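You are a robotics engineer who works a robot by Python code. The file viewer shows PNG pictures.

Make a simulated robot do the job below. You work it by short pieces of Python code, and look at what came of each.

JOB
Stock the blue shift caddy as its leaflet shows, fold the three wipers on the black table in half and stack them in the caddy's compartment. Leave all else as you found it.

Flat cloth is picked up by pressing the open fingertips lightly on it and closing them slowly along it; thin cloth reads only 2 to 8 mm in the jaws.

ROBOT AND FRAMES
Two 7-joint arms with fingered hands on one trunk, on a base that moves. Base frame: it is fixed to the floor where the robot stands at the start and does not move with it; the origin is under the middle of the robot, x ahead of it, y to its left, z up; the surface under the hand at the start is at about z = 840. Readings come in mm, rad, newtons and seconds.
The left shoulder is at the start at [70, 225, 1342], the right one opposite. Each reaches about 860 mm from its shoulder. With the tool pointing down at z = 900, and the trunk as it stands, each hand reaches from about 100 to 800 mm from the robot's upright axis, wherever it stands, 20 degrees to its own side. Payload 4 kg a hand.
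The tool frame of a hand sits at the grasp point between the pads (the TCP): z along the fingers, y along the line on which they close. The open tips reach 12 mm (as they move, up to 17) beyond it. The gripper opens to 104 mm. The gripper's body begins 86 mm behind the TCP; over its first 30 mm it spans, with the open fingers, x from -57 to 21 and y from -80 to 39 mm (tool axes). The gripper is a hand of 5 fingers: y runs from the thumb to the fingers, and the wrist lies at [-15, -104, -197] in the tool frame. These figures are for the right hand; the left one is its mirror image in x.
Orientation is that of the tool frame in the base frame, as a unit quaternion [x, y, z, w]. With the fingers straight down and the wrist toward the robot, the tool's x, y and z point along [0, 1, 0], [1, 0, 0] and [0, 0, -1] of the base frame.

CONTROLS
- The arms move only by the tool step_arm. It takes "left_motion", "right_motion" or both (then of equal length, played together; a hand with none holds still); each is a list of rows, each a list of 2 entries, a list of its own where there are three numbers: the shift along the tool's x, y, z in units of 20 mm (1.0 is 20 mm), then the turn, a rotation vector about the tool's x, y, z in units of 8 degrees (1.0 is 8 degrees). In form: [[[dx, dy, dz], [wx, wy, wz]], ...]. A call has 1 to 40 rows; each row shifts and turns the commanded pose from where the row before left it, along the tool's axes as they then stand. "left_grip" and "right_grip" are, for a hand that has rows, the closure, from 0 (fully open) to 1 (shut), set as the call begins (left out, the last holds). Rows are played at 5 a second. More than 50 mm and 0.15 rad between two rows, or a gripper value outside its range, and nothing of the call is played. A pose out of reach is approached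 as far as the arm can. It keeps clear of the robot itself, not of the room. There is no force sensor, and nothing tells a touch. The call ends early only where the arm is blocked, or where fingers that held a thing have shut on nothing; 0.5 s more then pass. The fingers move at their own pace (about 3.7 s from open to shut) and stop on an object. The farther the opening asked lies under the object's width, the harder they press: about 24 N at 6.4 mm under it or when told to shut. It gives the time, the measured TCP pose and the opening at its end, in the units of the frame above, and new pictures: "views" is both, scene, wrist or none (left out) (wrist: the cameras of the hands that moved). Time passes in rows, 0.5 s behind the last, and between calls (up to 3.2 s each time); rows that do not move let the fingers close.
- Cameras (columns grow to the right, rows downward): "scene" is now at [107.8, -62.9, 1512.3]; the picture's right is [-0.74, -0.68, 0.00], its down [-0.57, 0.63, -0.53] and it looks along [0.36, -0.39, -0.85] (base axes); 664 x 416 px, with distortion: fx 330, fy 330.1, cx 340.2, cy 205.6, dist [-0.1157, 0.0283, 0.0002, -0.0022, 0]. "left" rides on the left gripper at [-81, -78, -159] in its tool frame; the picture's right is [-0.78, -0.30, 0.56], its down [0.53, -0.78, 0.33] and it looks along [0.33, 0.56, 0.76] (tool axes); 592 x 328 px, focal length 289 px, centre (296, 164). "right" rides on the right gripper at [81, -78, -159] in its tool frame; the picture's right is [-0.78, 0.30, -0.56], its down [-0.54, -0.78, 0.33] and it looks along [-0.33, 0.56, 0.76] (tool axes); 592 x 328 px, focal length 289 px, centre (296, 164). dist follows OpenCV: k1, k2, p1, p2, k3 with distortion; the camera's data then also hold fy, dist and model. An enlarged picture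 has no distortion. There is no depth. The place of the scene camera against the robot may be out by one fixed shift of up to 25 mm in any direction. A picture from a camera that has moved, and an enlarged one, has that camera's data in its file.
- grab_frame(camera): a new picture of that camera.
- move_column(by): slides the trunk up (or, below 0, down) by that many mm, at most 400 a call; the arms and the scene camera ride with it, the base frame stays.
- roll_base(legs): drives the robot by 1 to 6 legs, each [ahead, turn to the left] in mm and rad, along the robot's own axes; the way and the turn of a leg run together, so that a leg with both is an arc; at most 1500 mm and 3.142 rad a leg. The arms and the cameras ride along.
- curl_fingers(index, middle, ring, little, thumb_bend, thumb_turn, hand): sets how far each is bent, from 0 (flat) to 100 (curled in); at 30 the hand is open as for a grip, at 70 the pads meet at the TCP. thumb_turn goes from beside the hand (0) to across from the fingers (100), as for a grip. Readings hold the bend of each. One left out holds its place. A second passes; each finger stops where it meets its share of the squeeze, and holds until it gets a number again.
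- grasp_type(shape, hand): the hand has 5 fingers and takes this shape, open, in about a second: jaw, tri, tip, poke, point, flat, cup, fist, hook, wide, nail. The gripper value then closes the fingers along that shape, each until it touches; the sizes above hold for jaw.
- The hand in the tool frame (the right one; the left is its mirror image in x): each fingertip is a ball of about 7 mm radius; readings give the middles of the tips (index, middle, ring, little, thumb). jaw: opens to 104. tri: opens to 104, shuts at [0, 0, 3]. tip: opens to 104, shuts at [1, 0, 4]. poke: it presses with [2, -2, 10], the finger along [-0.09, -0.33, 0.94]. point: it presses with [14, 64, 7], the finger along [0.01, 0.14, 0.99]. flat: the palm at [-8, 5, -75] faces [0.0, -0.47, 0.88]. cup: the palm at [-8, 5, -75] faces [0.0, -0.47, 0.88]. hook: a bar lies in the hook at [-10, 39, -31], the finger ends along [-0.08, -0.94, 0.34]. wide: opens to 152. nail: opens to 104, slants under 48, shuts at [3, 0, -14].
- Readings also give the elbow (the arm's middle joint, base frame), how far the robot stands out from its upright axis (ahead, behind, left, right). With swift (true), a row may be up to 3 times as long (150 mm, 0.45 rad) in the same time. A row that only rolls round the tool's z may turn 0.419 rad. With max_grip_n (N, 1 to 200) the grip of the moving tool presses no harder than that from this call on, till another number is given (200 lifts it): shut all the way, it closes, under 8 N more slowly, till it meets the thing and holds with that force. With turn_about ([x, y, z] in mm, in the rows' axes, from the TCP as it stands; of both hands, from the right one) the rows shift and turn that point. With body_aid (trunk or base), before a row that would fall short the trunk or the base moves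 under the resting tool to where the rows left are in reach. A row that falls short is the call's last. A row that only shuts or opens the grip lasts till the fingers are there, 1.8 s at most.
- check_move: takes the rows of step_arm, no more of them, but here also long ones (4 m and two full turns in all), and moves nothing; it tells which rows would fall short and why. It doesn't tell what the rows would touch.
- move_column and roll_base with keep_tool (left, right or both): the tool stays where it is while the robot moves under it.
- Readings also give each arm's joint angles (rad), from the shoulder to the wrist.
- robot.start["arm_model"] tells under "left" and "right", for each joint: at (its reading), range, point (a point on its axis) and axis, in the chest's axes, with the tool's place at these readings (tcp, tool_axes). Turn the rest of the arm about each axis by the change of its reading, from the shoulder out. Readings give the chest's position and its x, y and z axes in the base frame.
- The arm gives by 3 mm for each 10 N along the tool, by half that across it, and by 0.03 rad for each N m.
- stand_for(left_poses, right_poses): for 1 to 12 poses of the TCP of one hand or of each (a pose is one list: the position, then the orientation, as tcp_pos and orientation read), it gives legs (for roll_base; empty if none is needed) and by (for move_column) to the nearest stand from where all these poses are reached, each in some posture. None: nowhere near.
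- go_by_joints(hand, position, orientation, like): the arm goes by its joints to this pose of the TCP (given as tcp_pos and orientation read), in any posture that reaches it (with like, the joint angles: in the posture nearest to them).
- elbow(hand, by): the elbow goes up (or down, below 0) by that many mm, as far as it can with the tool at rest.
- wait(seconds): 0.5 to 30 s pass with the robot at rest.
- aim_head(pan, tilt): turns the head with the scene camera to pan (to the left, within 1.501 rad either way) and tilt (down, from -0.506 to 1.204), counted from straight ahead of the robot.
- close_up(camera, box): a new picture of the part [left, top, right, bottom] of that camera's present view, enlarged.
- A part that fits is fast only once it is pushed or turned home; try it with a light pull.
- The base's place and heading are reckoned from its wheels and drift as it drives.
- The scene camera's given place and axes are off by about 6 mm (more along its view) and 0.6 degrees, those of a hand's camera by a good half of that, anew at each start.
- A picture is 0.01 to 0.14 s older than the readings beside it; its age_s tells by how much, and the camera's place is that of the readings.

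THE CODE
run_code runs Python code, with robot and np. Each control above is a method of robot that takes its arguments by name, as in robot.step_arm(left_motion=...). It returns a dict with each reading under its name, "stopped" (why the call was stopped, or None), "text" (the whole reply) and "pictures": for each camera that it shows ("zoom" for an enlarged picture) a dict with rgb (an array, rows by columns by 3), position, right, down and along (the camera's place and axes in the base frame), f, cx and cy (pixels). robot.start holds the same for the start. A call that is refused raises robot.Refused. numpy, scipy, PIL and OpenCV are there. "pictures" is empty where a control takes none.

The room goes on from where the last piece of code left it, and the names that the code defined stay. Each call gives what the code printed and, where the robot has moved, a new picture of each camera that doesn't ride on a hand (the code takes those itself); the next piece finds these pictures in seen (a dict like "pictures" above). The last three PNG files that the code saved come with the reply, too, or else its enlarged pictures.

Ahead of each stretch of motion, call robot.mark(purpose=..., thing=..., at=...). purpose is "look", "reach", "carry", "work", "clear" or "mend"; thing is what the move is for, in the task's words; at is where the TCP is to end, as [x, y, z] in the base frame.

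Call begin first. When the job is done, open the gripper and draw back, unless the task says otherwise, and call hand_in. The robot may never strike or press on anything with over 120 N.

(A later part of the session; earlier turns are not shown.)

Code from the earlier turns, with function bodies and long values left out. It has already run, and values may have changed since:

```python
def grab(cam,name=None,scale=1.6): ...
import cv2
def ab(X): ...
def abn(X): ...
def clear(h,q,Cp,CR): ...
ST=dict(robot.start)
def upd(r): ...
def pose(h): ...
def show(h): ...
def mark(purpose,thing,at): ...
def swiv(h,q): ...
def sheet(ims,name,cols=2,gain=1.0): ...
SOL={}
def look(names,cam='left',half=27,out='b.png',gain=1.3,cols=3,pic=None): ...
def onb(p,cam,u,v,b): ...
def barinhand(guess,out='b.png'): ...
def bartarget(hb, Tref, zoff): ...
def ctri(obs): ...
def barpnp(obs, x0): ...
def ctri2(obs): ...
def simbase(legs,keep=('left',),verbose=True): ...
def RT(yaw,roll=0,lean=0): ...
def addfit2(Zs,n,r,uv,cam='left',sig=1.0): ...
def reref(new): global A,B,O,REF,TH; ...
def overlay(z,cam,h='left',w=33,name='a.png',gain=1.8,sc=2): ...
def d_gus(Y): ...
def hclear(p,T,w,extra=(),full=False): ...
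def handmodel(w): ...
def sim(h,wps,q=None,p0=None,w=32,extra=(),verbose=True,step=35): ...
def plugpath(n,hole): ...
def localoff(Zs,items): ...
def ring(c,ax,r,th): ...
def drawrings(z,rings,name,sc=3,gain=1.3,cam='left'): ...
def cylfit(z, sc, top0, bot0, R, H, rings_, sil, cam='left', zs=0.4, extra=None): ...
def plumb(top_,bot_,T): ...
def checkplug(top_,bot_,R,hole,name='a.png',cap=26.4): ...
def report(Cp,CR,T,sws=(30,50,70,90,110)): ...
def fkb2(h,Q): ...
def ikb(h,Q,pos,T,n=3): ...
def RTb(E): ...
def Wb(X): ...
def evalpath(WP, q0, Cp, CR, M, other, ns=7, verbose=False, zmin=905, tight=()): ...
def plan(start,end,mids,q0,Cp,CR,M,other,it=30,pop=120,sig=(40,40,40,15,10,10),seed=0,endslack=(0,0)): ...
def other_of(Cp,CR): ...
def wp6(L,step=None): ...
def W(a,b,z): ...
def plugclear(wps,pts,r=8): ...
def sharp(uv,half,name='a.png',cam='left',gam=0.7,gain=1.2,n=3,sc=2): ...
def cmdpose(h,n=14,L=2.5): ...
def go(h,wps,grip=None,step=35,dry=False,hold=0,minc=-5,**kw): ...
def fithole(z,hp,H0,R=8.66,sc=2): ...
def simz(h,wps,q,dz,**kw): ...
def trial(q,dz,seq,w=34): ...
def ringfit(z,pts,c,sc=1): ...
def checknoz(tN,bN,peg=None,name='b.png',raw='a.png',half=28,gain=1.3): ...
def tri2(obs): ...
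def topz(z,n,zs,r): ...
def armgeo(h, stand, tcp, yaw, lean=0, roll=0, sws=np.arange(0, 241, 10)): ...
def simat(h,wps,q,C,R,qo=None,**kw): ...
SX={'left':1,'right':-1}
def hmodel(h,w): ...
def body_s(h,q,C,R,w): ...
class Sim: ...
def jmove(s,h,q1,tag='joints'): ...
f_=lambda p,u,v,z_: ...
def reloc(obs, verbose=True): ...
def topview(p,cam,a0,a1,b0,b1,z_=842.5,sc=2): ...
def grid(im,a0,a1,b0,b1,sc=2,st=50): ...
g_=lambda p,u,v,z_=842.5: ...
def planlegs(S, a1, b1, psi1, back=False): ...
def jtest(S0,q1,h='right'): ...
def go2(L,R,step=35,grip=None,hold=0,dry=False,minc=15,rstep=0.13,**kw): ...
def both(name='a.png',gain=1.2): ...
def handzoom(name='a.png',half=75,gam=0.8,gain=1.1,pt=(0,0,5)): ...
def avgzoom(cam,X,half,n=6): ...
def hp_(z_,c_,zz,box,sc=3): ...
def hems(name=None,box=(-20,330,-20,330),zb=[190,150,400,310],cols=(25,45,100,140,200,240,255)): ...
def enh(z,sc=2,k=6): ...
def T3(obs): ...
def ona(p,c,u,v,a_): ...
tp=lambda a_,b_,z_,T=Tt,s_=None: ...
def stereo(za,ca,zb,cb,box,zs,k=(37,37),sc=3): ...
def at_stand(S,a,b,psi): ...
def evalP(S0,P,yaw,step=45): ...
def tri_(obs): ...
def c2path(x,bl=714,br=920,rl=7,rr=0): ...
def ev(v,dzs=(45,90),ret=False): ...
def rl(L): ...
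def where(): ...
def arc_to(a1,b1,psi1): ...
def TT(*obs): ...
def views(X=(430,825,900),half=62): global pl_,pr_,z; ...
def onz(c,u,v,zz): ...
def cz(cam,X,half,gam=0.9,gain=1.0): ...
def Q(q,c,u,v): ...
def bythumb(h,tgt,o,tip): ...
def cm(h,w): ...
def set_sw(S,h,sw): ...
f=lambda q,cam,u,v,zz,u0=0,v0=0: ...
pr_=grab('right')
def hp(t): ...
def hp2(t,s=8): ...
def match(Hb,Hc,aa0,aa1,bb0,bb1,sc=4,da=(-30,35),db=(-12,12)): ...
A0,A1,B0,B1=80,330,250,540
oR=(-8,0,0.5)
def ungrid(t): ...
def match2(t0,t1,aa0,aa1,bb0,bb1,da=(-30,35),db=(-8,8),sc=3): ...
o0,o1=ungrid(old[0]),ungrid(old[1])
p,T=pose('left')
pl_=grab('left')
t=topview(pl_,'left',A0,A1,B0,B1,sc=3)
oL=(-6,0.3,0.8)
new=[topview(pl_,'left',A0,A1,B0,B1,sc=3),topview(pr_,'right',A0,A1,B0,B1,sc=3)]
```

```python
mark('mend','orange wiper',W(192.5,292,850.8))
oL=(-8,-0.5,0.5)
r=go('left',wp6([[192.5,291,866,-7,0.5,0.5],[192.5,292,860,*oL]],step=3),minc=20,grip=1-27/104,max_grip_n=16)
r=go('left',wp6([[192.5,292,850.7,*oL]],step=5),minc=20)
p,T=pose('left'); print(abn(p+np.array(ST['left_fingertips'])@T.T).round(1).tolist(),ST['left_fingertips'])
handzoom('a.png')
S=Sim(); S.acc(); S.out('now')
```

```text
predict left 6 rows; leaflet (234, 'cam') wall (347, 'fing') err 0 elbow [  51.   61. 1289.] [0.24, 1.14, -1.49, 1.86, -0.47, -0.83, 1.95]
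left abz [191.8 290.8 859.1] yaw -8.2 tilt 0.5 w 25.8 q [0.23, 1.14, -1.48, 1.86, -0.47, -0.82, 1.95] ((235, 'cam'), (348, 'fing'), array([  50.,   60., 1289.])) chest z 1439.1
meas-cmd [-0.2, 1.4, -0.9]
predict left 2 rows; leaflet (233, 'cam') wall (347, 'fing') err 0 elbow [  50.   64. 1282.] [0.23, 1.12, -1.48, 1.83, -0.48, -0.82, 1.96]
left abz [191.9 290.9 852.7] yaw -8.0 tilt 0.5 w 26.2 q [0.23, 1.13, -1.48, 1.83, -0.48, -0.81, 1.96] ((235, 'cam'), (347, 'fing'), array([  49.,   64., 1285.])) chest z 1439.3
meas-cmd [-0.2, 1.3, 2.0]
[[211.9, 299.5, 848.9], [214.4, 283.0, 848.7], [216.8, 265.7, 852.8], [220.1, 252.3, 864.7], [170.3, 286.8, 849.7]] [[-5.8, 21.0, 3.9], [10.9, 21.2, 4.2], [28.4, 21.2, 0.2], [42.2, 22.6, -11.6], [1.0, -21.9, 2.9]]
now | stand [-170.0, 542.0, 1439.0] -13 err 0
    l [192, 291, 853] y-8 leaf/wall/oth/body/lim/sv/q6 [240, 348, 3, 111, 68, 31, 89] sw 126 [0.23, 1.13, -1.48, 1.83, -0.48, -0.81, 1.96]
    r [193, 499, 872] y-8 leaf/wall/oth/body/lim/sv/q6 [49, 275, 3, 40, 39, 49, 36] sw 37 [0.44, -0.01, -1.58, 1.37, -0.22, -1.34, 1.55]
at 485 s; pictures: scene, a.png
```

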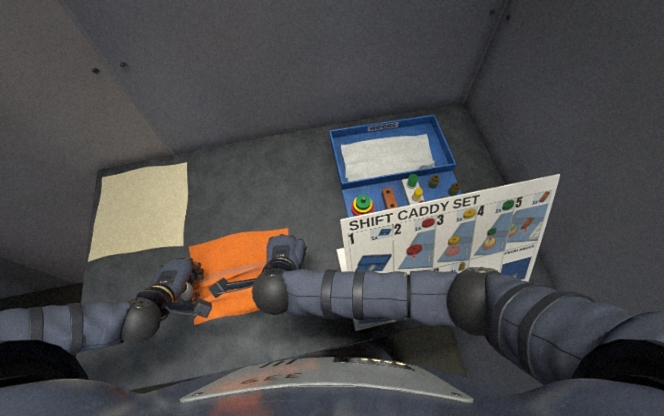

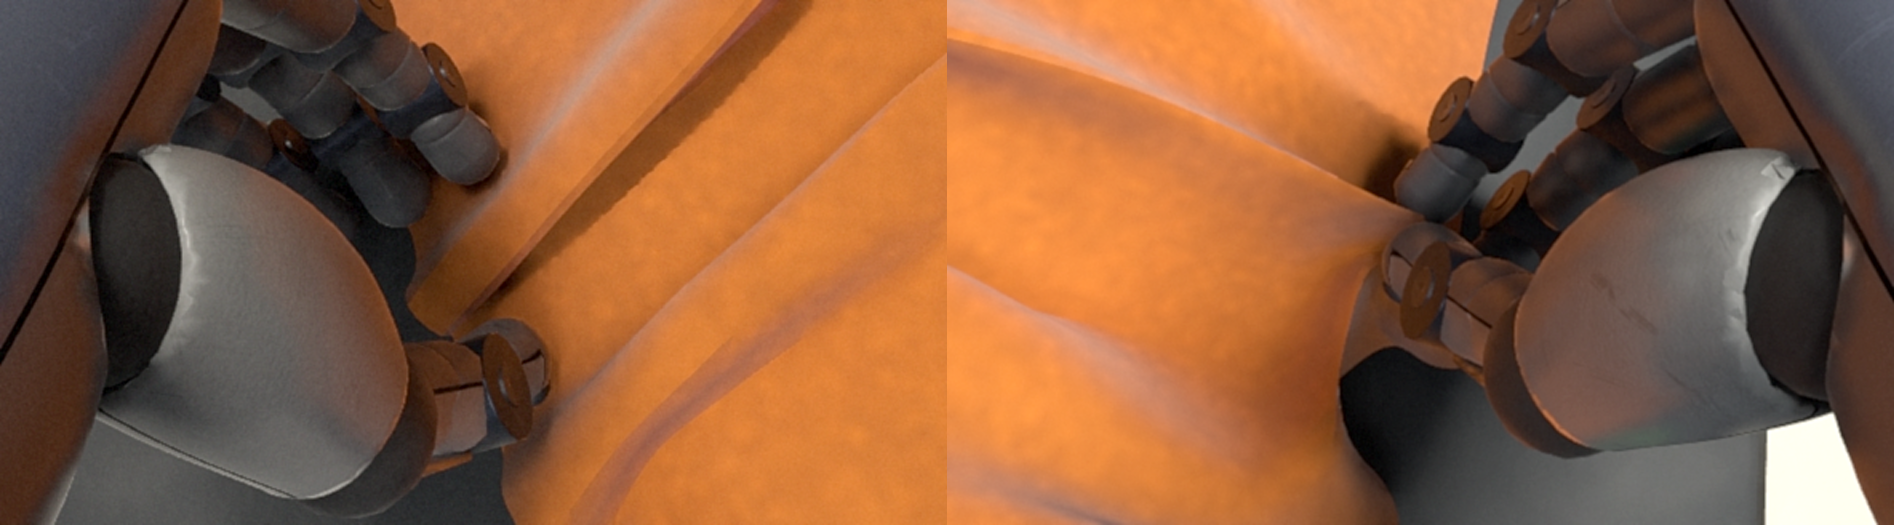

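```python
r=go('left',wp6([[192.5,292,850.9,*oL]]),minc=20,grip=1-12.5/104,hold=3,max_grip_n=16)
p,T=pose('left'); print(abn(p+np.array(ST['left_fingertips'])@T.T).round(1).tolist(),ST['left_fingertips'])
handzoom('a.png',half=60)
```

```text
predict left 4 rows; leaflet (233, 'cam') wall (347, 'fing') err 0 elbow [  49.   65. 1283.] [0.23, 1.12, -1.48, 1.83, -0.48, -0.81, 1.96]
left abz [192.8 291.1 851.4] yaw -8.0 tilt 0.7 w 9.5 q [0.22, 1.13, -1.48, 1.83, -0.49, -0.81, 1.96] ((235, 'cam'), (347, 'fing'), array([  49.,   64., 1283.])) chest z 1439.1
meas-cmd [0.6, 0.8, 0.5]
[[200.0, 297.8, 848.3], [203.6, 281.9, 848.5], [203.3, 264.3, 852.0], [207.0, 249.7, 863.7], [186.1, 291.8, 851.1]] [[-5.7, 8.0, 3.2], [10.6, 9.4, 3.1], [28.0, 6.7, -0.4], [43.0, 8.4, -12.0], [-1.6, -6.5, 0.2]]
at 487 s; pictures: scene, a.png
```

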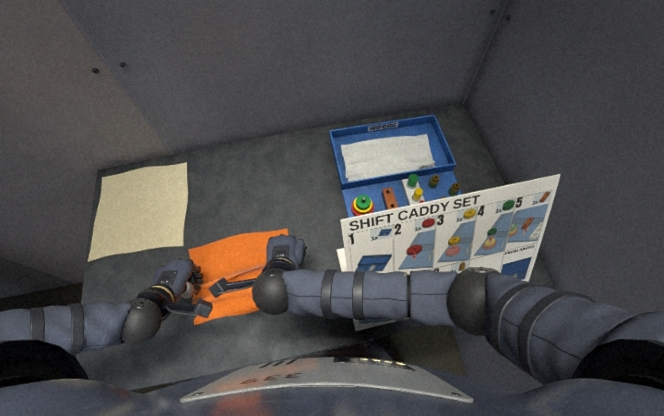

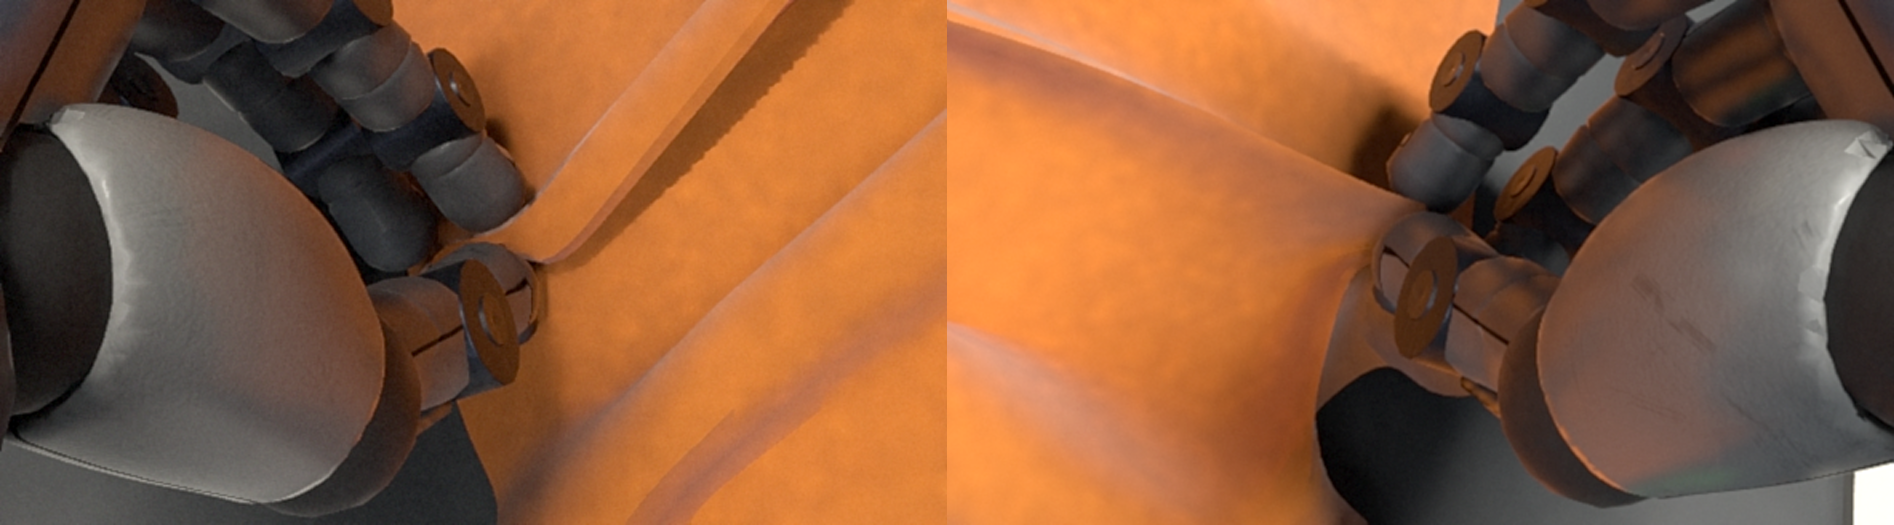

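```python
r=go('left',wp6([[192.5,292,851.3,*oL]]),minc=20,grip=1.0,hold=3,max_grip_n=9)
print(ST['left_fingertips'])
r=go('left',wp6([[192.5,292,854,*oL]],step=1.5)+wp6([[192.5,291,872,-8,0.5,0.5]],step=4),minc=20)
print(ST['left_fingertips'])
handzoom('a.png',half=70)
```

```text
predict left 4 rows; leaflet (233, 'cam') wall (347, 'fing') err 0 elbow [  50.   64. 1283.] [0.23, 1.12, -1.48, 1.83, -0.48, -0.81, 1.96]
left abz [193.5 290.5 852.5] yaw -8.0 tilt 0.8 w 1.3 q [0.22, 1.13, -1.48, 1.83, -0.49, -0.81, 1.96] ((235, 'cam'), (347, 'fing'), array([  49.,   63., 1284.])) chest z 1439.2
meas-cmd [1.4, 1.1, 1.2]
[[-6.4, 6.5, 4.0], [11.3, 5.4, 2.8], [28.5, 2.0, 0.1], [43.7, 5.1, -11.1], [-0.9, -5.8, 1.8]]
predict left 7 rows; leaflet (233, 'cam') wall (347, 'fing') err 0 elbow [  49.   55. 1299.] [0.23, 1.18, -1.47, 1.9, -0.46, -0.81, 1.95]
left abz [191.5 290.1 871.4] yaw -8.2 tilt 0.7 w 0.8 q [0.23, 1.18, -1.47, 1.9, -0.46, -0.8, 1.95] ((241, 'cam'), (348, 'fing'), array([  49.,   54., 1299.])) chest z 1439.1
meas-cmd [-0.6, 1.2, -0.6]
[[-6.4, 6.5, 4.0], [11.2, 5.2, 2.9], [28.5, 2.0, 0.1], [42.5, 3.9, -11.8], [-0.9, -5.8, 1.8]]
at 491 s; pictures: scene, a.png
```

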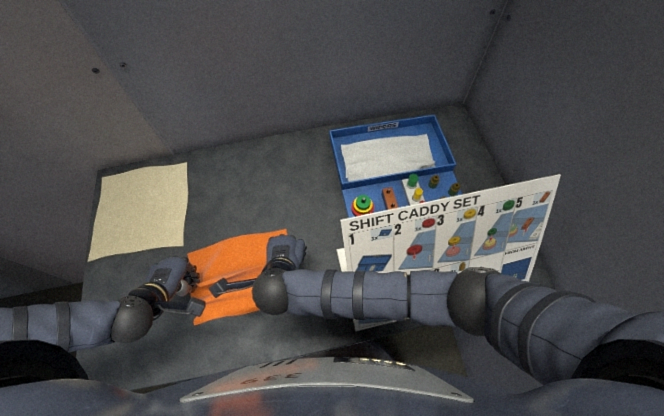

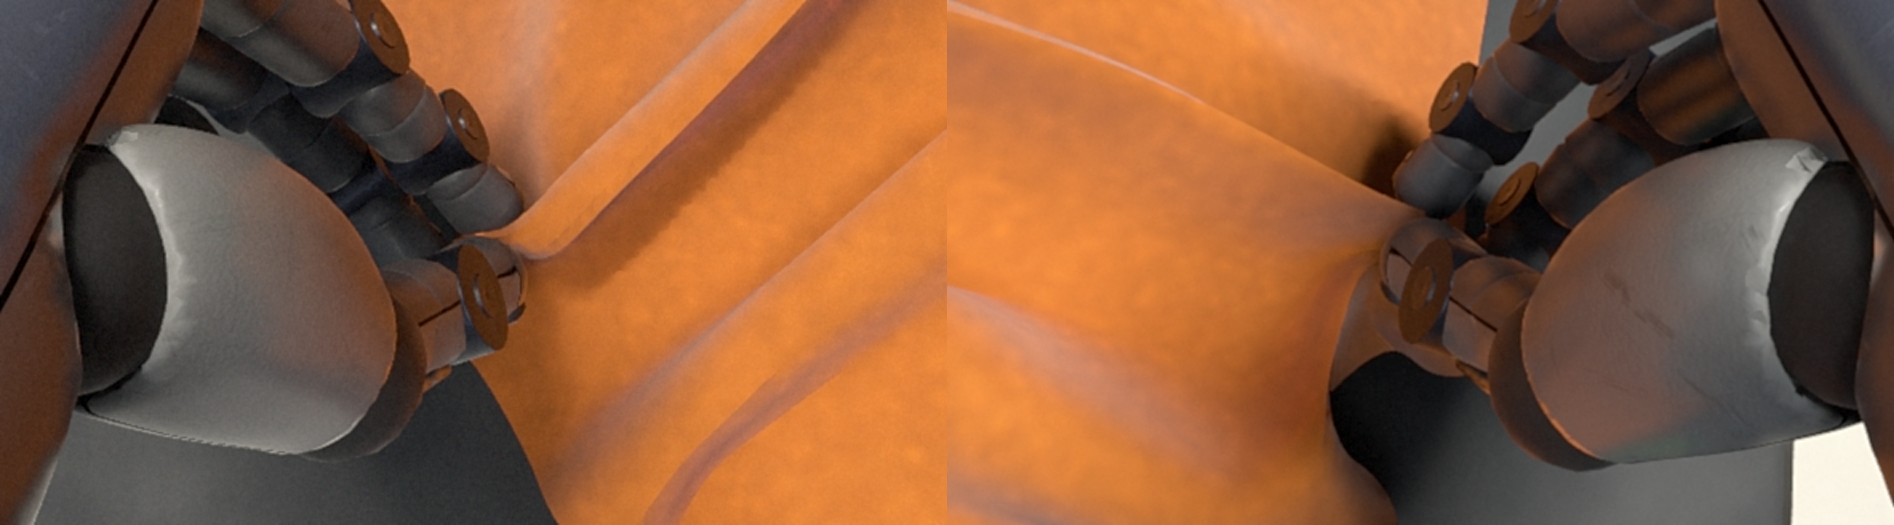

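```python
mark('carry','orange wiper',W(235,499,1000))
L=wp6([[196,290,930,-9,2,0.5]],step=10)+wp6([[203,290,975,-11,3,0],[232,290,1000,-12,4,0]],step=12)
R=wp6([[197,499.5,930,-10,0,0.5]],step=10)+wp6([[204,500,975,-12,0,0],[233,500,1000,-14,0,0]],step=12)
r=go2(L,R,minc=20)
show('right')
views((230,395,930),half=110)
```

```text
14 rows; predicted {'left': ([248, 314, 5, 115, 30, 23, 89], 122, [0.41, 1.49, -1.39, 2.22, -0.09, -0.68, 1.68]), 'right': ([54, 268, 5, 43, 33, 51, 2], 37, [0.55, -0.05, -1.42, 1.63, -0.1, -1.68, 1.42])} err 0
left [231.8, 288.8, 998.8] w 0.8 sw 122 [0.38, 1.49, -1.36, 2.22, -0.09, -0.68, 1.68] meas-cmd [0.2, 1.2, -1.2] [[-6.4, 6.5, 4.0], [11.2, 5.2, 2.9], [28.5, 2.0, 0.1], [42.5, 3.9, -11.8], [-0.9, -5.8, 1.8]]
right [232.1, 499.1, 999.2] w 4.4 sw 42 [0.62, -0.04, -1.48, 1.64, -0.03, -1.68, 1.49] meas-cmd [-0.6, 1.1, -0.8] [[5.7, 12.3, 1.9], [-13.2, 0.0, 3.8], [-28.0, 3.3, 0.1], [-41.6, 5.0, -12.0], [2.5, -2.5, 0.3]]
right abz [232.1 499.1 999.2] yaw -13.4 tilt 0.1 w 4.4 q [0.62, -0.04, -1.48, 1.64, -0.03, -1.68, 1.49] ((58, 'fore'), (266, 'upper'), array([  44.,  788., 1171.])) chest z 1438.0
at 496 s; pictures: scene, c.png, b.png
```

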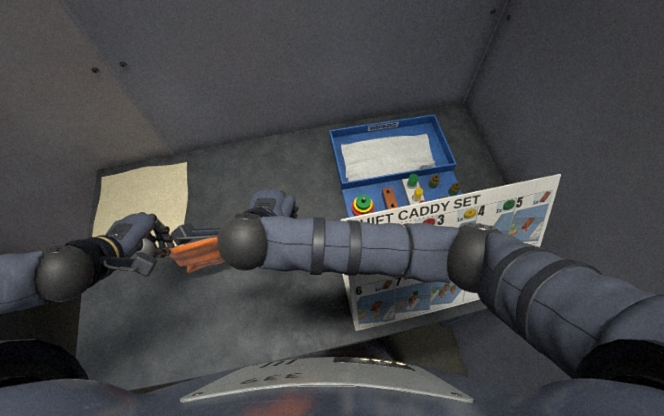

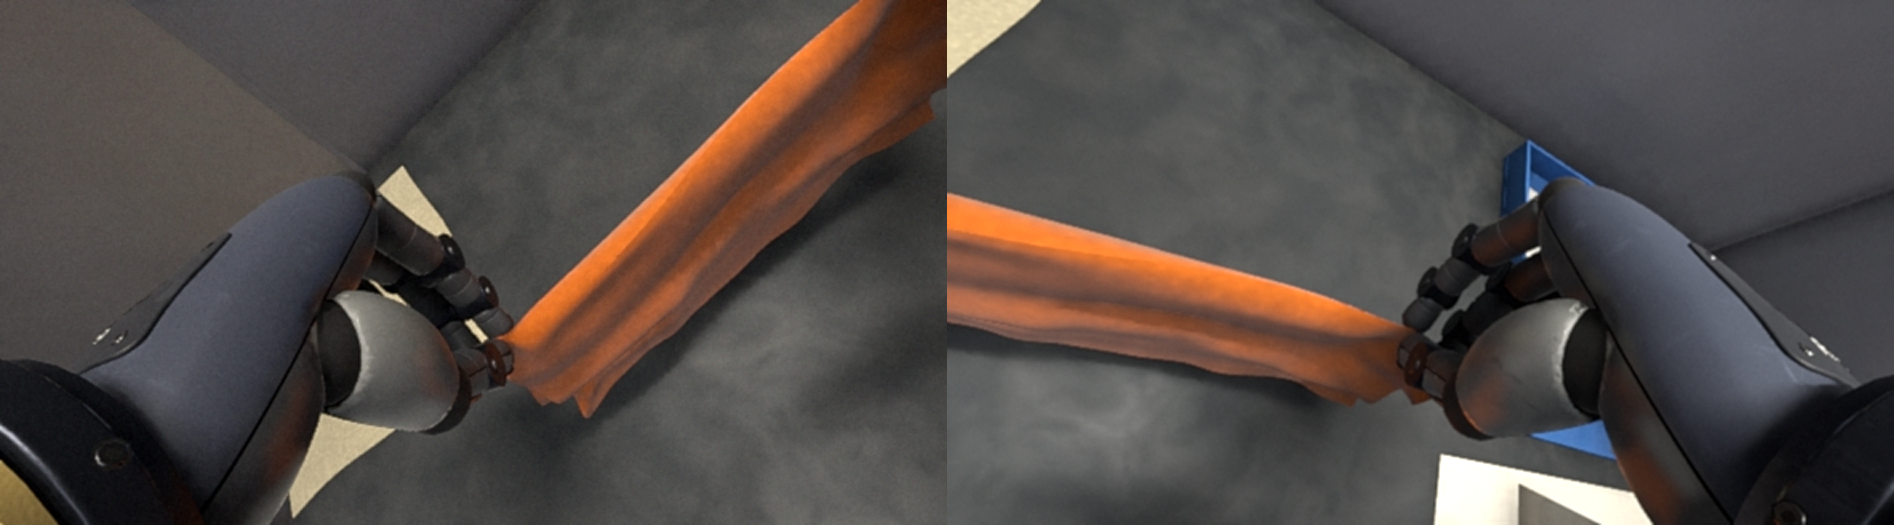

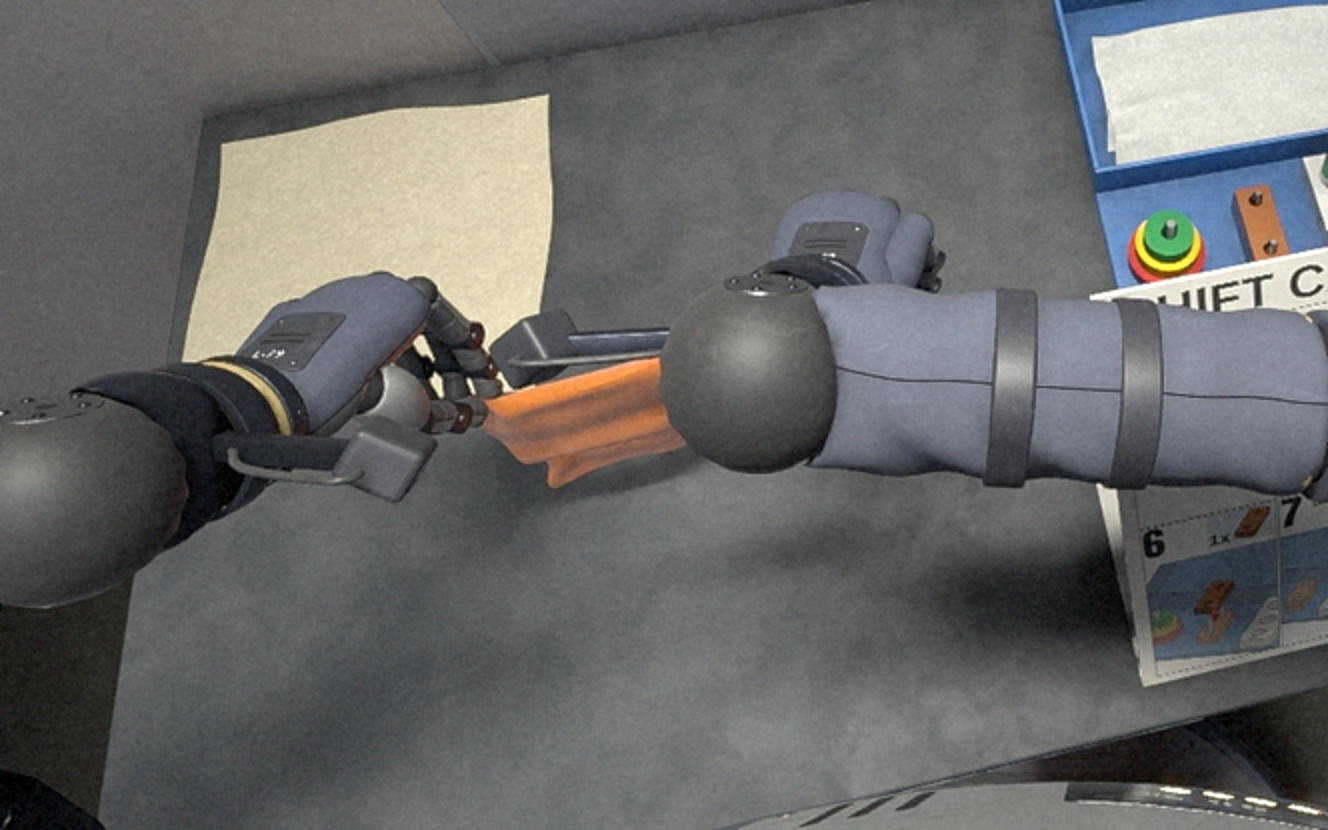

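```python
print('L corner',TT(('l',586,418),('s',553,488)))
print('R corner',TT(('r',1355,405),('l',932,115)))
q1,i1=cz('left',(232,285,920),45,gam=0.6,gain=1.2)
q2,i2=cz('right',(232,505,920),45,gam=0.6,gain=1.2)
q3,i3=cz('left',(232,490,910),45,gam=0.6,gain=1.2)
q4,i4=cz('scene',(232,300,925),32,gam=0.7,gain=1.2)
sheet([cv2.resize(i,(947,525),interpolation=cv2.INTER_CUBIC) for i in (i1,i2,i3,i4)],'a.png',cols=2)
```

```text
L corner ([217.4, 280.2, 871.7], [1.1, 1.1])
R corner ([226.2, 526.9, 884.5], [1.4, 1.4])
at 496 s; pictures: a.png
```

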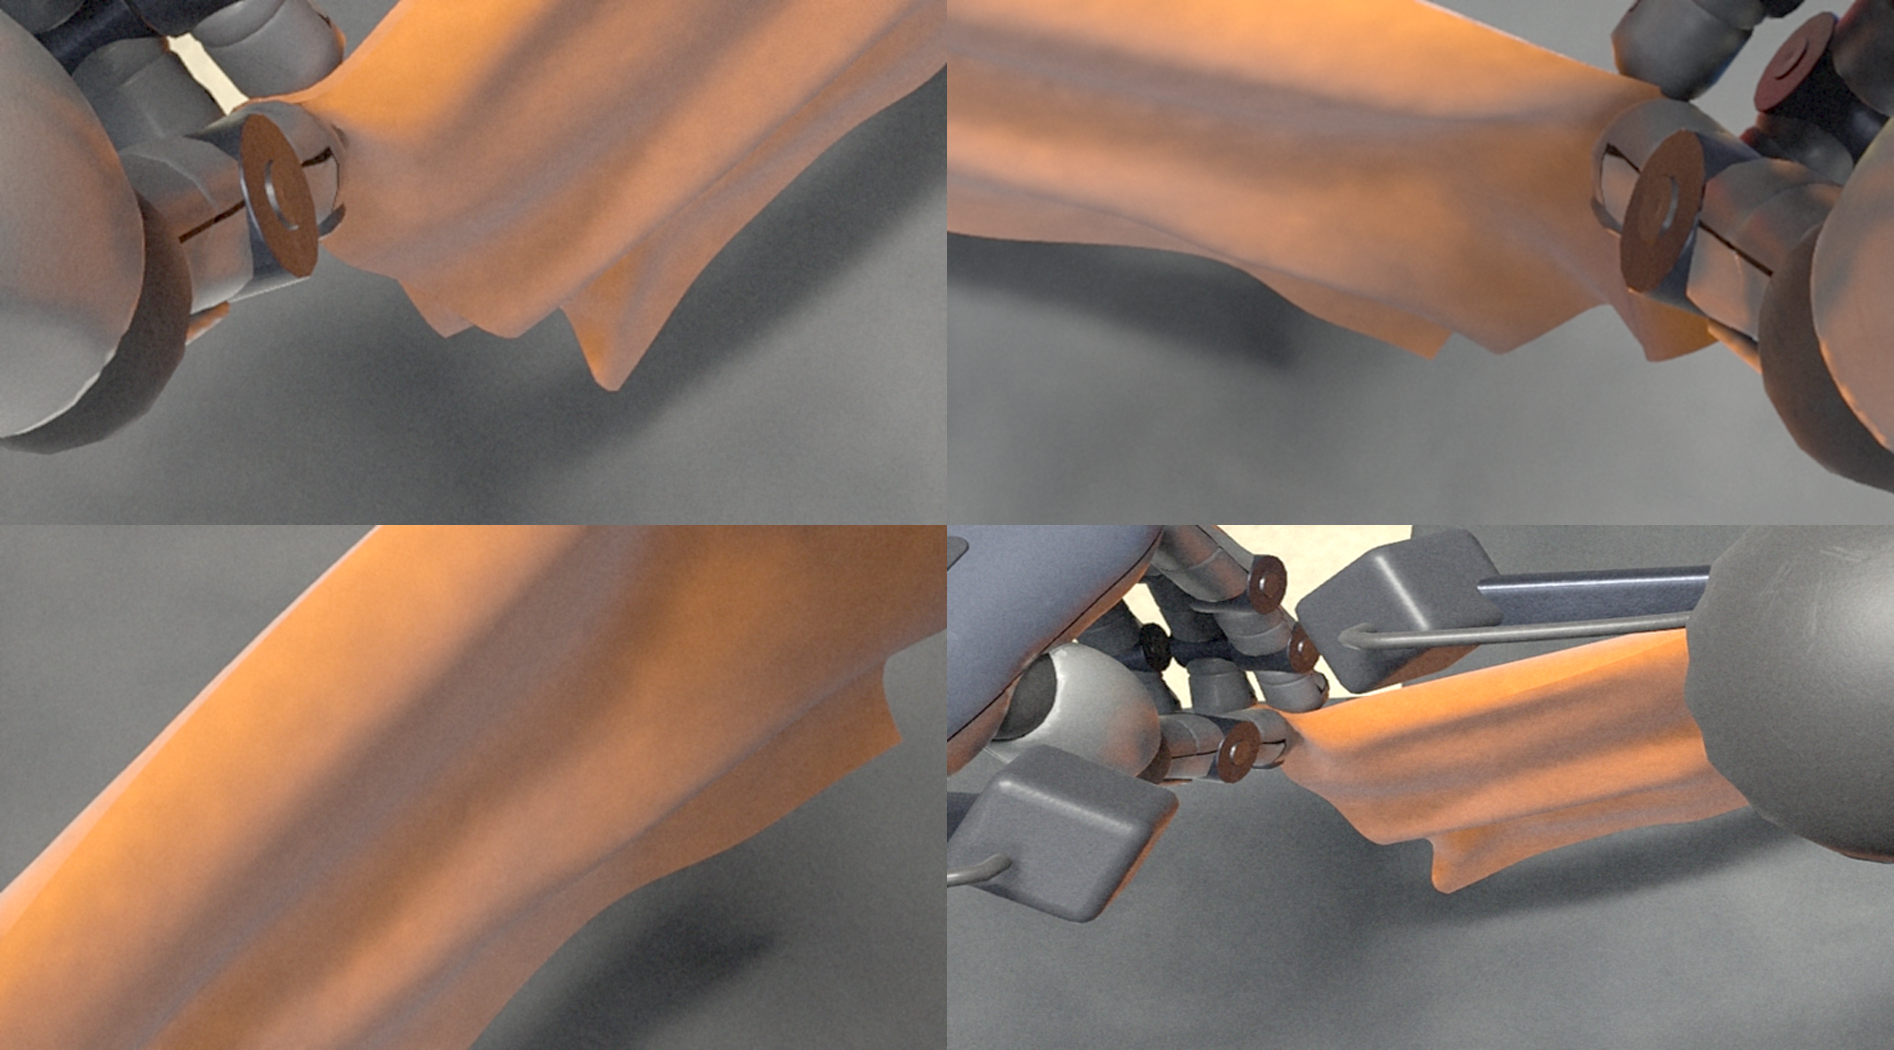

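```python
def ray(q,cam,u,v,u0=0,v0=0,zs=(980,960,940,920,900,880,860)): 
    for zz in zs: print('   ',f(q,cam,u,v,zz,u0,v0))
print('left small point'); ray(q1,'left',445,337)
print('left wave'); ray(q1,'left',515,337)
print('left corner'); ray(q1,'left',615,390)
print('scene wave'); ray(q4,'scene',1378,842,947,525)
print('right point'); ray(q2,'right',1650,360,947,0)
print('right wave'); ray(q2,'right',1500,353,947,0)
```

```text
left small point
Traceback (most recent call last):
  File "code285", line 1, in <lambda>
    f=lambda q,cam,u,v,zz,u0=0,v0=0: ab(conz(q,cam,STAND,(u-u0)/947*q['rgb'].shape[1],(v-v0)/525*q['rgb'].shape[0],zz)).round(1).tolist()
                                        ~~~~^^^^^^^^^^^^^^^^^^^^^^^^^^^^^^^^^^^^^^^^^^^^^^^^^^^^^^^^^^^^^^^^^^^^^^^^^^
  File "code39", line 5, in conz
    o,d=cray(p,cam,stand,u,v); return o+d*(z-o[2])/d[2]
        ~~~~^^^^^^^^^^^^^^^^^
  File "code39", line 3, in cray
    pos,R=corr(p,cam,stand,SOL); n=normuv(p,u,v); d=R@np.r_[n,1]; return pos,d/np.linalg.norm(d)
                                   ~~~~~~^^^^^^^
  File "code38", line 33, in normuv
    o,d=ray(p,u,v); c=np.linalg.solve(np.array([p['right'],p['down'],p['along']],float).T,d); return c[:2]/c[2]
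        ~~~^^^^^^^
TypeError: ray() missing 1 required positional argument: 'v'
at 496 s; pictures: none, as the robot has not moved
```

```python
import linecache, re, ast
rayz=ray
found=[]
for k in list(linecache.cache):
    if str(k).startswith('code'):
        src=''.join(linecache.getlines(k))
        try: tr=ast.parse(src)
        except Exception: continue
        for n in tr.body:
            if isinstance(n,ast.FunctionDef) and n.name in('ray','match','match2','hp','hp2','set_sw','ungrid','f'): found.append((int(k[4:]),n.name,ast.get_source_segment(src,n)))
for k,n,s in sorted(found): print(k,n,s[:400] if n=='ray' else '')
```

```text
4 ray def ray(p,u,v):
    if 'dist' in p and p.get('dist') is not None and np.any(p['dist']):
        K=np.array([[p['f'],0,p['cx']],[0,p.get('fy',p['f']),p['cy']],[0,0,1]])
        x,y=cv2.undistortPointsIter(np.array([[[u,v]]],float),K,np.array(p['dist']),None,None,(3,100,1e-9))[0,0]
    else:
        x=(u-p['cx'])/p['f']; y=(v-p['cy'])/p.get('fy',p['f'])
    d=np.array(p['along'])+x*np.array(p['right
182 hp2 
271 set_sw 
292 hp 
293 hp2 
293 match 
297 match2 
297 ungrid 
307 ray def ray(q,cam,u,v,u0=0,v0=0,zs=(980,960,940,920,900,880,860)): 
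    for zz in zs: print('   ',f(q,cam,u,v,zz,u0,v0))
at 496 s; pictures: none, as the robot has not moved
```

```python
exec([s for k,n,s in found if k==4 and n=='ray'][0],globals())
print('left small point'); rayz(q1,'left',445,337)
print('left wave'); rayz(q1,'left',515,337)
print('left corner'); rayz(q1,'left',615,390)
print('scene wave'); rayz(q4,'scene',1378,842,947,525)
print('right point'); rayz(q2,'right',1650,360,947,0)
print('right wave'); rayz(q2,'right',1500,353,947,0)
```

```text
left small point
    [205.2, 290.7, 980.0]
    [212.1, 285.4, 960.0]
    [219.0, 280.2, 940.0]
    [225.9, 274.9, 920.0]
    [232.8, 269.7, 900.0]
    [239.7, 264.5, 880.0]
    [246.6, 259.2, 860.0]
left wave
    [200.3, 297.4, 980.0]
    [206.7, 292.9, 960.0]
    [213.1, 288.3, 940.0]
    [219.4, 283.8, 920.0]
    [225.8, 279.3, 900.0]
    [232.2, 274.8, 880.0]
    [238.6, 270.3, 860.0]
left corner
    [189.4, 303.1, 980.0]
    [194.6, 299.2, 960.0]
    [199.8, 295.3, 940.0]
    [205.0, 291.4, 920.0]
    [210.2, 287.5, 900.0]
    [215.4, 283.7, 880.0]
    [220.6, 279.8, 860.0]
scene wave
    [194.2, 308.8, 980.0]
    [202.1, 300.2, 960.0]
    [210.0, 291.6, 940.0]
    [218.0, 283.0, 920.0]
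    [225.9, 274.4, 900.0]
    [233.9, 265.8, 880.0]
    [241.8, 257.2, 860.0]
right point
    [213.1, 510.5, 980.0]
    [217.4, 522.9, 960.0]
    [221.7, 535.3, 940.0]
    [225.9, 547.7, 920.0]
    [230.2, 560.1, 900.0]
    [234.4, 572.5, 880.0]
    [238.7, 584.9, 860.0]
right wave
    [209.9, 490.3, 980.0]
    [213.8, 500.5, 960.0]
    [217.7, 510.6, 940.0]
    [221.6, 520.7, 920.0]
    [225.5, 530.9, 900.0]
    [229.5, 541.0, 880.0]
    [233.4, 551.1, 860.0]
at 496 s; pictures: none, as the robot has not moved
```

```python
pathR=[[233,500,1000,-14,0,0],[300,540,1030,-18,0,0],[370,620,1045,-22,0,0],[420,730,1045,-25,0,0],[470,850,1030,-26,0,0],[505,930,1010,-27,0,0],[515,930,985,-27,0,0]]
S0=Sim(); S0.v=False
for w in pathR:
    S0.arms(None,wp6([w])); row=[]
    for sw in (45,60,75,90,105,120):
        S=Sim(S0); set_sw(S,'right',sw); c=clear('right',S.q['right'],S.C,S.R); row.append((swiv('right',S.q['right']),c[0][0],c[1][0],round(float(S.q['right'][1]),2),round(float(S.q['right'][5]),2)))
    print(w[:3],row)
```

```text
[233, 500, 1000] [(44, 58, 264, -0.04, -1.68), (60, 61, 256, -0.04, -1.67), (74, 71, 260, -0.08, -1.61), (89, 79, 275, -0.14, -1.53), (104, 79, 278, -0.23, -1.41), (119, 79, 278, -0.35, -1.27)]
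[300, 540, 1030] [(46, 56, 244, -0.01, -1.66), (59, 70, 236, 0.01, -1.63), (74, 84, 231, 0.01, -1.57), (90, 85, 240, -0.04, -1.48), (104, 85, 244, -0.11, -1.36), (119, 85, 244, -0.21, -1.22)]
[370, 620, 1045] [(46, 60, 175, 0.08, -1.56), (60, 80, 175, 0.13, -1.53), (74, 106, 175, 0.15, -1.47), (89, 119, 175, 0.13, -1.38), (104, 119, 175, 0.07, -1.26), (119, 119, 175, -0.02, -1.12)]
[420, 730, 1045] [(46, 62, 125, 0.21, -1.42), (59, 81, 125, 0.27, -1.38), (74, 109, 125, 0.32, -1.32), (89, 134, 125, 0.32, -1.22), (104, 149, 125, 0.27, -1.11), (119, 154, 125, 0.19, -0.99)]
[470, 850, 1030] [(45, 65, 76, 0.27, -1.17), (60, 85, 76, 0.35, -1.12), (75, 108, 76, 0.4, -1.06), (89, 129, 76, 0.41, -0.98), (105, 150, 76, 0.38, -0.88), (120, 165, 76, 0.32, -0.76)]
[505, 930, 1010] [(44, 81, 41, 0.23, -0.92), (60, 95, 41, 0.29, -0.87), (76, 111, 41, 0.33, -0.82), (90, 124, 41, 0.34, -0.76), (106, 140, 41, 0.32, -0.68), (120, 151, 41, 0.29, -0.59)]
[515, 930, 985] [(59, 94, 31, 0.18, -0.74), (59, 94, 31, 0.18, -0.74), (73, 102, 31, 0.2, -0.71), (98, 117, 31, 0.21, -0.63), (100, 118, 31, 0.21, -0.62), (130, 134, 31, 0.16, -0.5)]
at 496 s; pictures: none, as the robot has not moved
```

```python
lay=[[518,930,985,-27,0,-4],[505,930,962,-25,0,0],[470,930,930,-22,1,0],[430,929,895,-18,3,0],[397,928,877,-15,4,-2]]
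S0=Sim(); S0.v=False; S0.arms(None,wp6(pathR[:-1]))
for w in lay:
    S0.arms(None,wp6([w])); row=[]
    for sw in (60,75,90,105,120):
        S=Sim(S0); set_sw(S,'right',sw); c=clear('right',S.q['right'],S.C,S.R); row.append((swiv('right',S.q['right']),c[0][0],c[1][0],c[1][1],int(c[2][1])))
    print(w[:3],'q4 %.2f'%S0.q['right'][3],'err %.0f'%S0.log[-1][2],row)
S=Sim(); S.v=False; S.arms(wp6([[232,290,1000,-12,4,0],[300,330,1030,-15,4,0],[370,410,1045,-18,4,0],[420,520,1045,-22,4,0],[470,640,1030,-24,4,0],[505,720,1010,-25,4,0]]),None)
for lean in (0,6,12):
    S1=Sim(S); S1.v=False
    for w in [[522,720,985,-25,4],[505,720,962,-25,4],[470,720,930,-24,4],[430,721,895,-22,3],[400,722,877,-22,2]]:
        S1.arms(wp6([w+[lean]]),None); print(lean,w[:3],'q4 %.2f'%S1.q['left'][3],'err %.0f'%S1.log[-1][2],S1.log[-1][0][:2].round())
```

```text
[518, 930, 985] q4 0.19 err 4 [(59, 118, 29, 'fing', 848), (59, 118, 29, 'fing', 848), (59, 118, 29, 'fing', 848), (59, 118, 29, 'fing', 848), (59, 118, 29, 'fing', 848)]
[505, 930, 962] q4 0.45 err 0 [(62, 80, 40, 'fing', 882), (66, 82, 41, 'fing', 884), (98, 99, 40, 'fing', 891), (97, 99, 40, 'fing', 891), (128, 115, 40, 'fing', 883)]
[470, 930, 930] q4 0.67 err 0 [(59, 37, 75, 'fing', 907), (74, 49, 75, 'fing', 918), (91, 62, 75, 'fing', 924), (104, 72, 75, 'fing', 924), (121, 85, 75, 'fing', 917)]
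[430, 929, 895] q4 0.81 err 0 [(61, -2, 114, 'fing', 924), (76, 10, 114, 'fing', 938), (90, 22, 109, 'upper', 945), (106, 37, 109, 'upper', 945), (119, 46, 114, 'fing', 939)]
[397, 928, 877] q4 0.91 err 0 [(60, -23, 120, 'upper', 934), (75, -12, 103, 'upper', 951), (90, 0, 94, 'upper', 960), (106, 13, 93, 'upper', 961), (121, 26, 100, 'upper', 954)]
0 [522, 720, 985] q4 0.39 err 0 [163.  18.]
0 [505, 720, 962] q4 0.46 err 0 [148.  27.]
0 [470, 720, 930] q4 0.62 err 0 [122.  47.]
0 [430, 721, 895] q4 0.70 err 0 [84. 85.]
0 [400, 722, 877] q4 0.77 err 0 [ 60. 127.]
6 [522, 720, 985] q4 0.61 err 0 [160.  23.]
6 [505, 720, 962] q4 0.64 err 0 [143.  32.]
6 [470, 720, 930] q4 0.74 err 0 [112.  52.]
6 [430, 721, 895] q4 0.79 err 0 [73. 90.]
6 [400, 722, 877] q4 0.84 err 0 [ 48. 132.]
12 [522, 720, 985] q4 0.73 err 0 [153.  28.]
12 [505, 720, 962] q4 0.74 err 0 [134.  37.]
12 [470, 720, 930] q4 0.81 err 0 [102.  57.]
12 [430, 721, 895] q4 0.84 err 0 [62. 94.]
12 [400, 722, 877] q4 0.88 err 0 [ 40. 136.]
at 496 s; pictures: none, as the robot has not moved
```

```python
mark('carry','orange wiper',W(515,930,990))
L=wp6([[299,330,1030,-15,4,0],[369,410,1045,-18,4,0],[419,520,1045,-22,4,1]],step=22)
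R=wp6([[300,540,1030,-18,0,0],[370,620,1045,-22,0,0],[420,730,1045,-25,0,1]],step=22)
r=go2(L,R,minc=25)
show('right')
for dz in (150,200,250,280):
    S=Sim(); S.v=False; S.elbow('right',dz); sw0=swiv('right',S.q['right'])
    S.arms(None,wp6([[470,850,1030,-26,0,4],[517,930,990,-27,0,7],[505,930,962,-25,0,6],[470,930,930,-22,1,2],[430,929,897,-18,3,-1],[398,928,879,-15,4,-3]]))
    print(dz,sw0,swiv('right',S.q['right']),[x[1].round().astype(int).tolist() for x in S.log[-3:]],np.round(S.q['right'],2))
```

```text
15 rows; predicted {'left': ([172, 124, 21, 162, 30, 23, 72], 76, [0.89, 0.75, -1.28, 1.74, 0.56, -0.98, 0.99]), 'right': ([58, 134, 21, 96, 33, 47, 2], 55, [0.86, 0.26, -1.14, 1.41, 0.25, -1.39, 1.22])} err 0
left [418.4, 518.8, 1044.3] w 0.8 sw 78 [0.92, 0.76, -1.33, 1.73, 0.57, -0.96, 1.01] meas-cmd [-0.2, 1.3, -0.7] [[-6.4, 6.5, 4.0], [11.2, 5.2, 2.9], [28.5, 2.0, 0.1], [42.5, 3.9, -11.8], [-0.9, -5.8, 1.8]]
right [420.6, 729.0, 1043.9] w 4.4 sw 57 [0.88, 0.27, -1.17, 1.41, 0.26, -1.37, 1.24] meas-cmd [0.9, 0.7, -1.1] [[5.7, 12.3, 1.9], [-13.2, 0.0, 3.8], [-28.0, 3.3, 0.1], [-41.6, 5.0, -12.0], [2.5, -2.5, 0.3]]
right abz [ 420.6  729.  1043.9] yaw -24.6 tilt 1.0 w 4.4 q [0.88, 0.27, -1.17, 1.41, 0.26, -1.37, 1.24] ((78, 'fore'), (125, 'fing'), array([  80.,  900., 1238.])) chest z 1439.1
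150 106 119 [[81, 62, 242, 254, 52, 13, 122], [54, 95, 247, 254, 49, 14, 123], [33, 107, 257, 255, 47, 15, 124]] [ 1.1  0.4 -2.1  0.9  0.8 -0.5  1.3]
200 125 136 [[94, 62, 242, 256, 20, 10, 130], [65, 95, 247, 256, 17, 11, 133], [45, 123, 257, 257, 16, 12, 134]] [ 1.2  0.3 -2.4  0.9  0.8 -0.4  1.6]
250 145 144 [[99, 62, 242, 256, 0, 9, 137], [70, 95, 247, 255, 0, 9, 139], [50, 134, 257, 257, 1, 11, 138]] [ 1.3  0.3 -2.5  0.9  0.8 -0.3  1.7]
280 145 144 [[99, 62, 242, 256, 0, 9, 137], [70, 95, 247, 255, 0, 9, 139], [50, 134, 257, 257, 1, 11, 138]] [ 1.3  0.3 -2.5  0.9  0.8 -0.3  1.7]
at 500 s; pictures: scene
```

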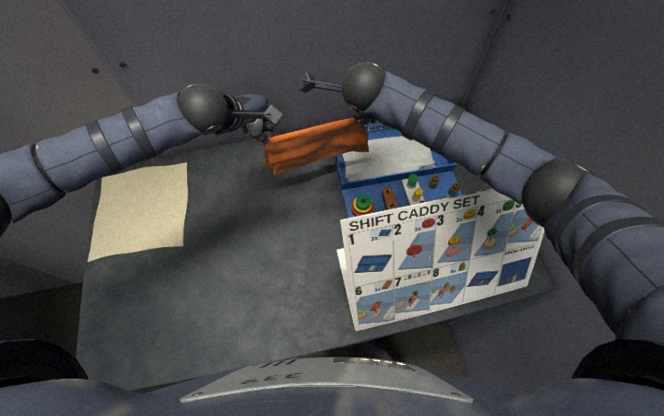

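```python
r=upd(robot.elbow(hand='right',by=180)); show('right'); print(swiv('right',np.array(ST['right_joint angles'])))
CMD={h:cmdpose(h,n=20,L=2.0) for h in SX}
views((415,625,985),half=68)
```

```text
right abz [ 420.9  727.6 1043.9] yaw -24.7 tilt 1.0 w 4.4 q [1.54, 0.2, -2.18, 1.41, 0.84, -1.0, 1.87] ((150, 'fore'), (125, 'fing'), array([ 156.,  896., 1416.])) chest z 1438.4
118
cmd-meas [-0.18, -0.72, -0.57] [-0.17, -0.25, -0.19] res 0.38 20
cmd-meas [-0.87, -0.49, -0.37] [0.08, 0.24, 0.06] res 0.43 20
at 502 s; pictures: scene, c.png, b.png
```

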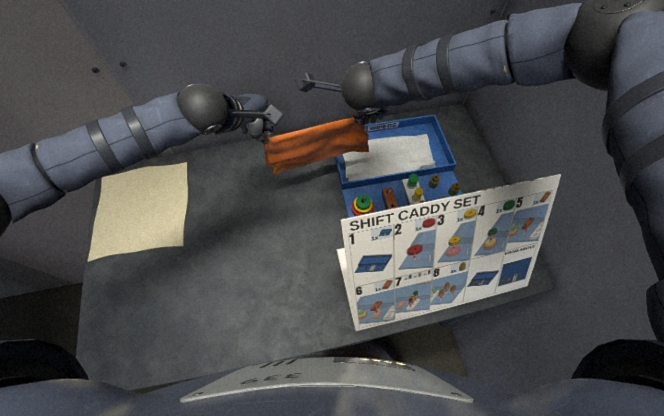

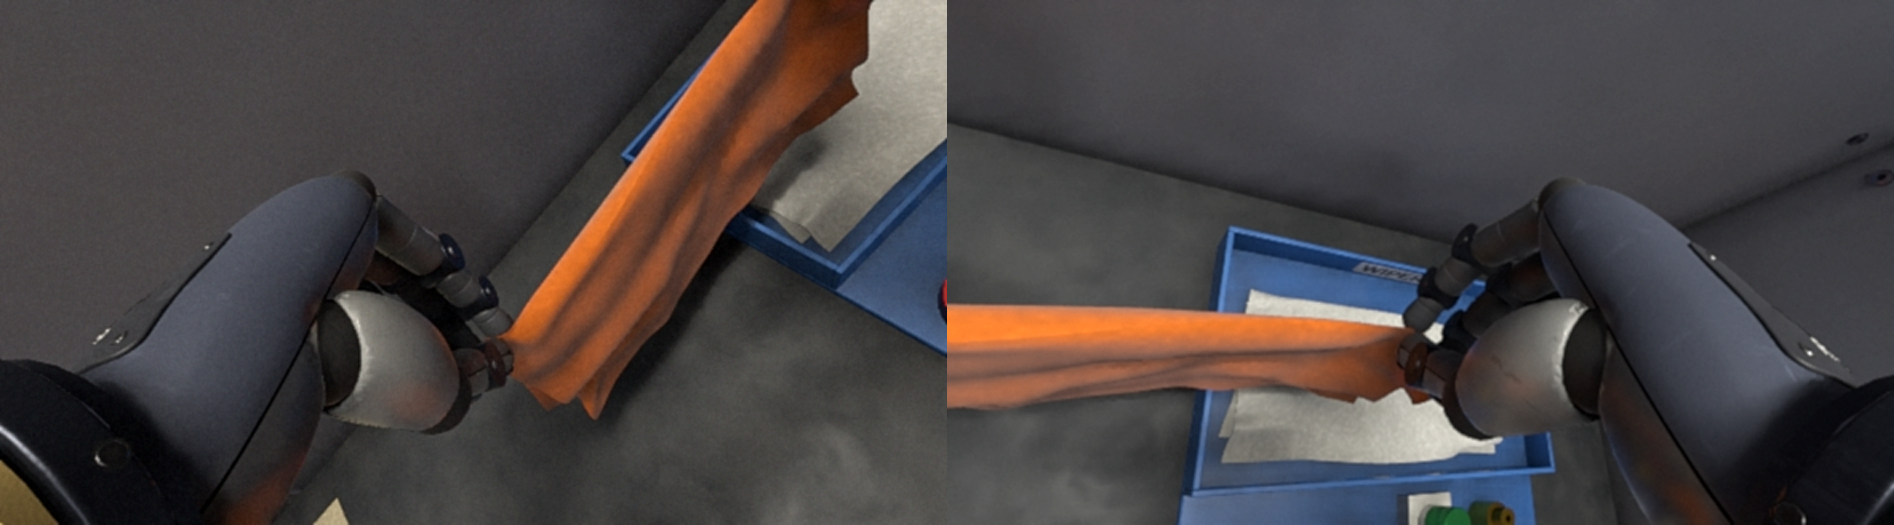

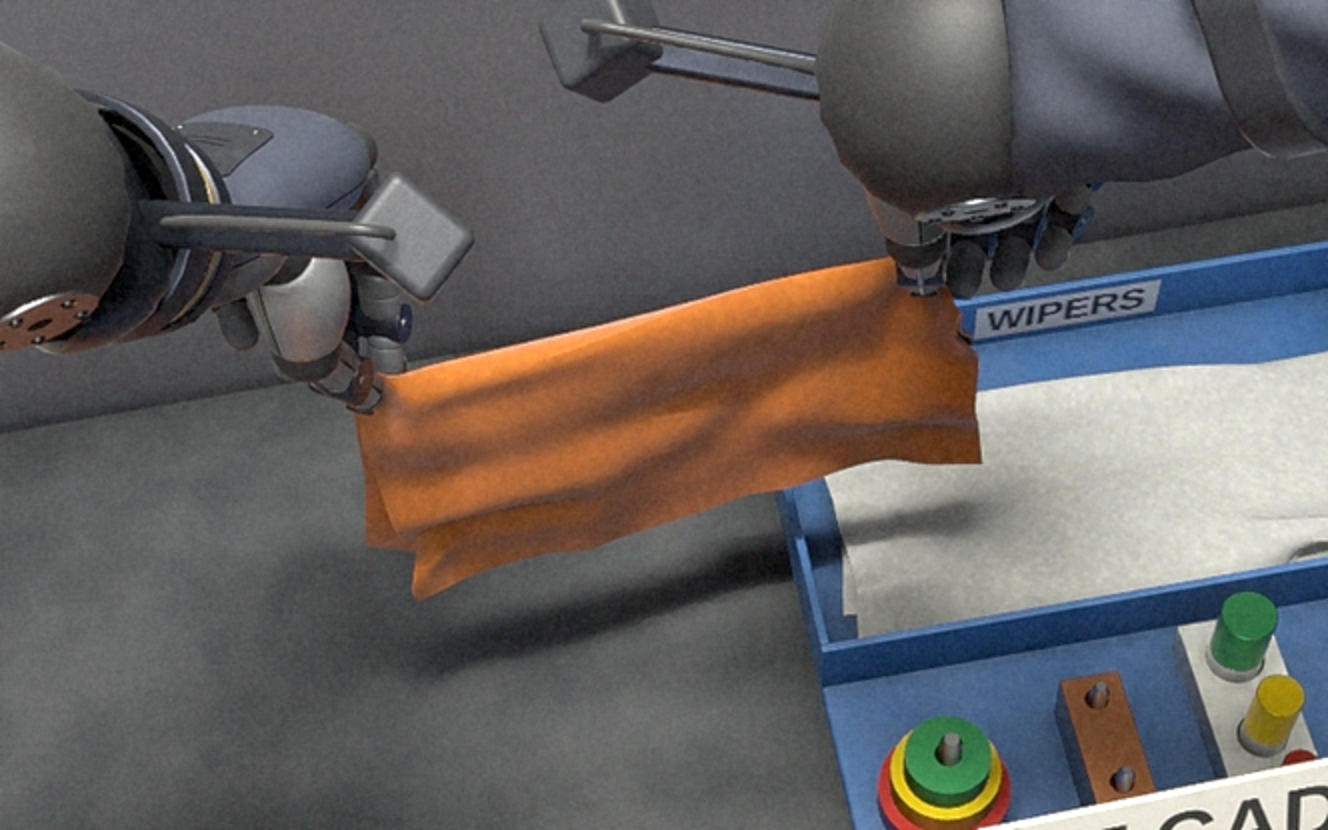

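```python
print('L far',TT(('s',368,547),('l',546,408)))
print('L near',TT(('s',417,600),('l',597,419)))
print('R near',TT(('s',982,464),('l',858,94),('r',1357,404)))
print('white lower/top',onz('r',1220,437,851),onz('r',1222,462,851),onz('s',843,615,851))
print('caddy front-left top outer',TT(('s',818,653),('l',836,279)),'far-left',TT(('l',622,156),('r',1228,227)))
for h in SX: print(ab(pose(h)[0]))
```

```text
L far ([429.1, 496.9, 923.7], [0.1, 0.1])
L near ([404.0, 513.3, 915.9], [0.7, 0.7])
R near ([411.7, 755.5, 927.8], [1.9, 1.1, 1.8])
white lower/top [398.6, 693.9, 851.0] [383.0, 696.7, 851.0] [396.9, 692.0, 851.0]
caddy front-left top outer ([366.2, 673.3, 875.2], [0.0, 0.0]) far-left ([538.9, 679.3, 881.8], [0.2, 0.2])
[ 418.5  518.1 1044. ]
[ 420.9  727.6 1043.9]
at 502 s; pictures: none, as the robot has not moved
```

```python
print(onz('s',818,653,879),onz('l',836,279,879),onz('l',622,156,879),onz('r',1228,227,879),onz('r',1183,497,879),onz('r',1555,469,879))
print({k:ab(SOL['P'][k]).round(1).tolist() for k in ('cBL','cBR','cML','cMR','lfTL')})
Zs=look(['cBR','cML','cMR','lfTL','tBL','bFL'],cam='scene',half=20,cols=3)
```

```text
[364.0, 672.8, 879.0] [365.7, 671.9, 879.0] [540.6, 680.5, 879.0] [540.4, 679.8, 879.0] [365.7, 671.0, 879.0] [358.2, 986.8, 879.0]
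{'cBL': [532.4, 675.1, 879.2], 'cBR': [532.3, 983.9, 879.2], 'cML': [358.2, 673.8, 879.2], 'cMR': [357.1, 983.2, 879.2], 'lfTL': [169.9, 626.6, 1101.5]}
at 502 s; pictures: b.png
```

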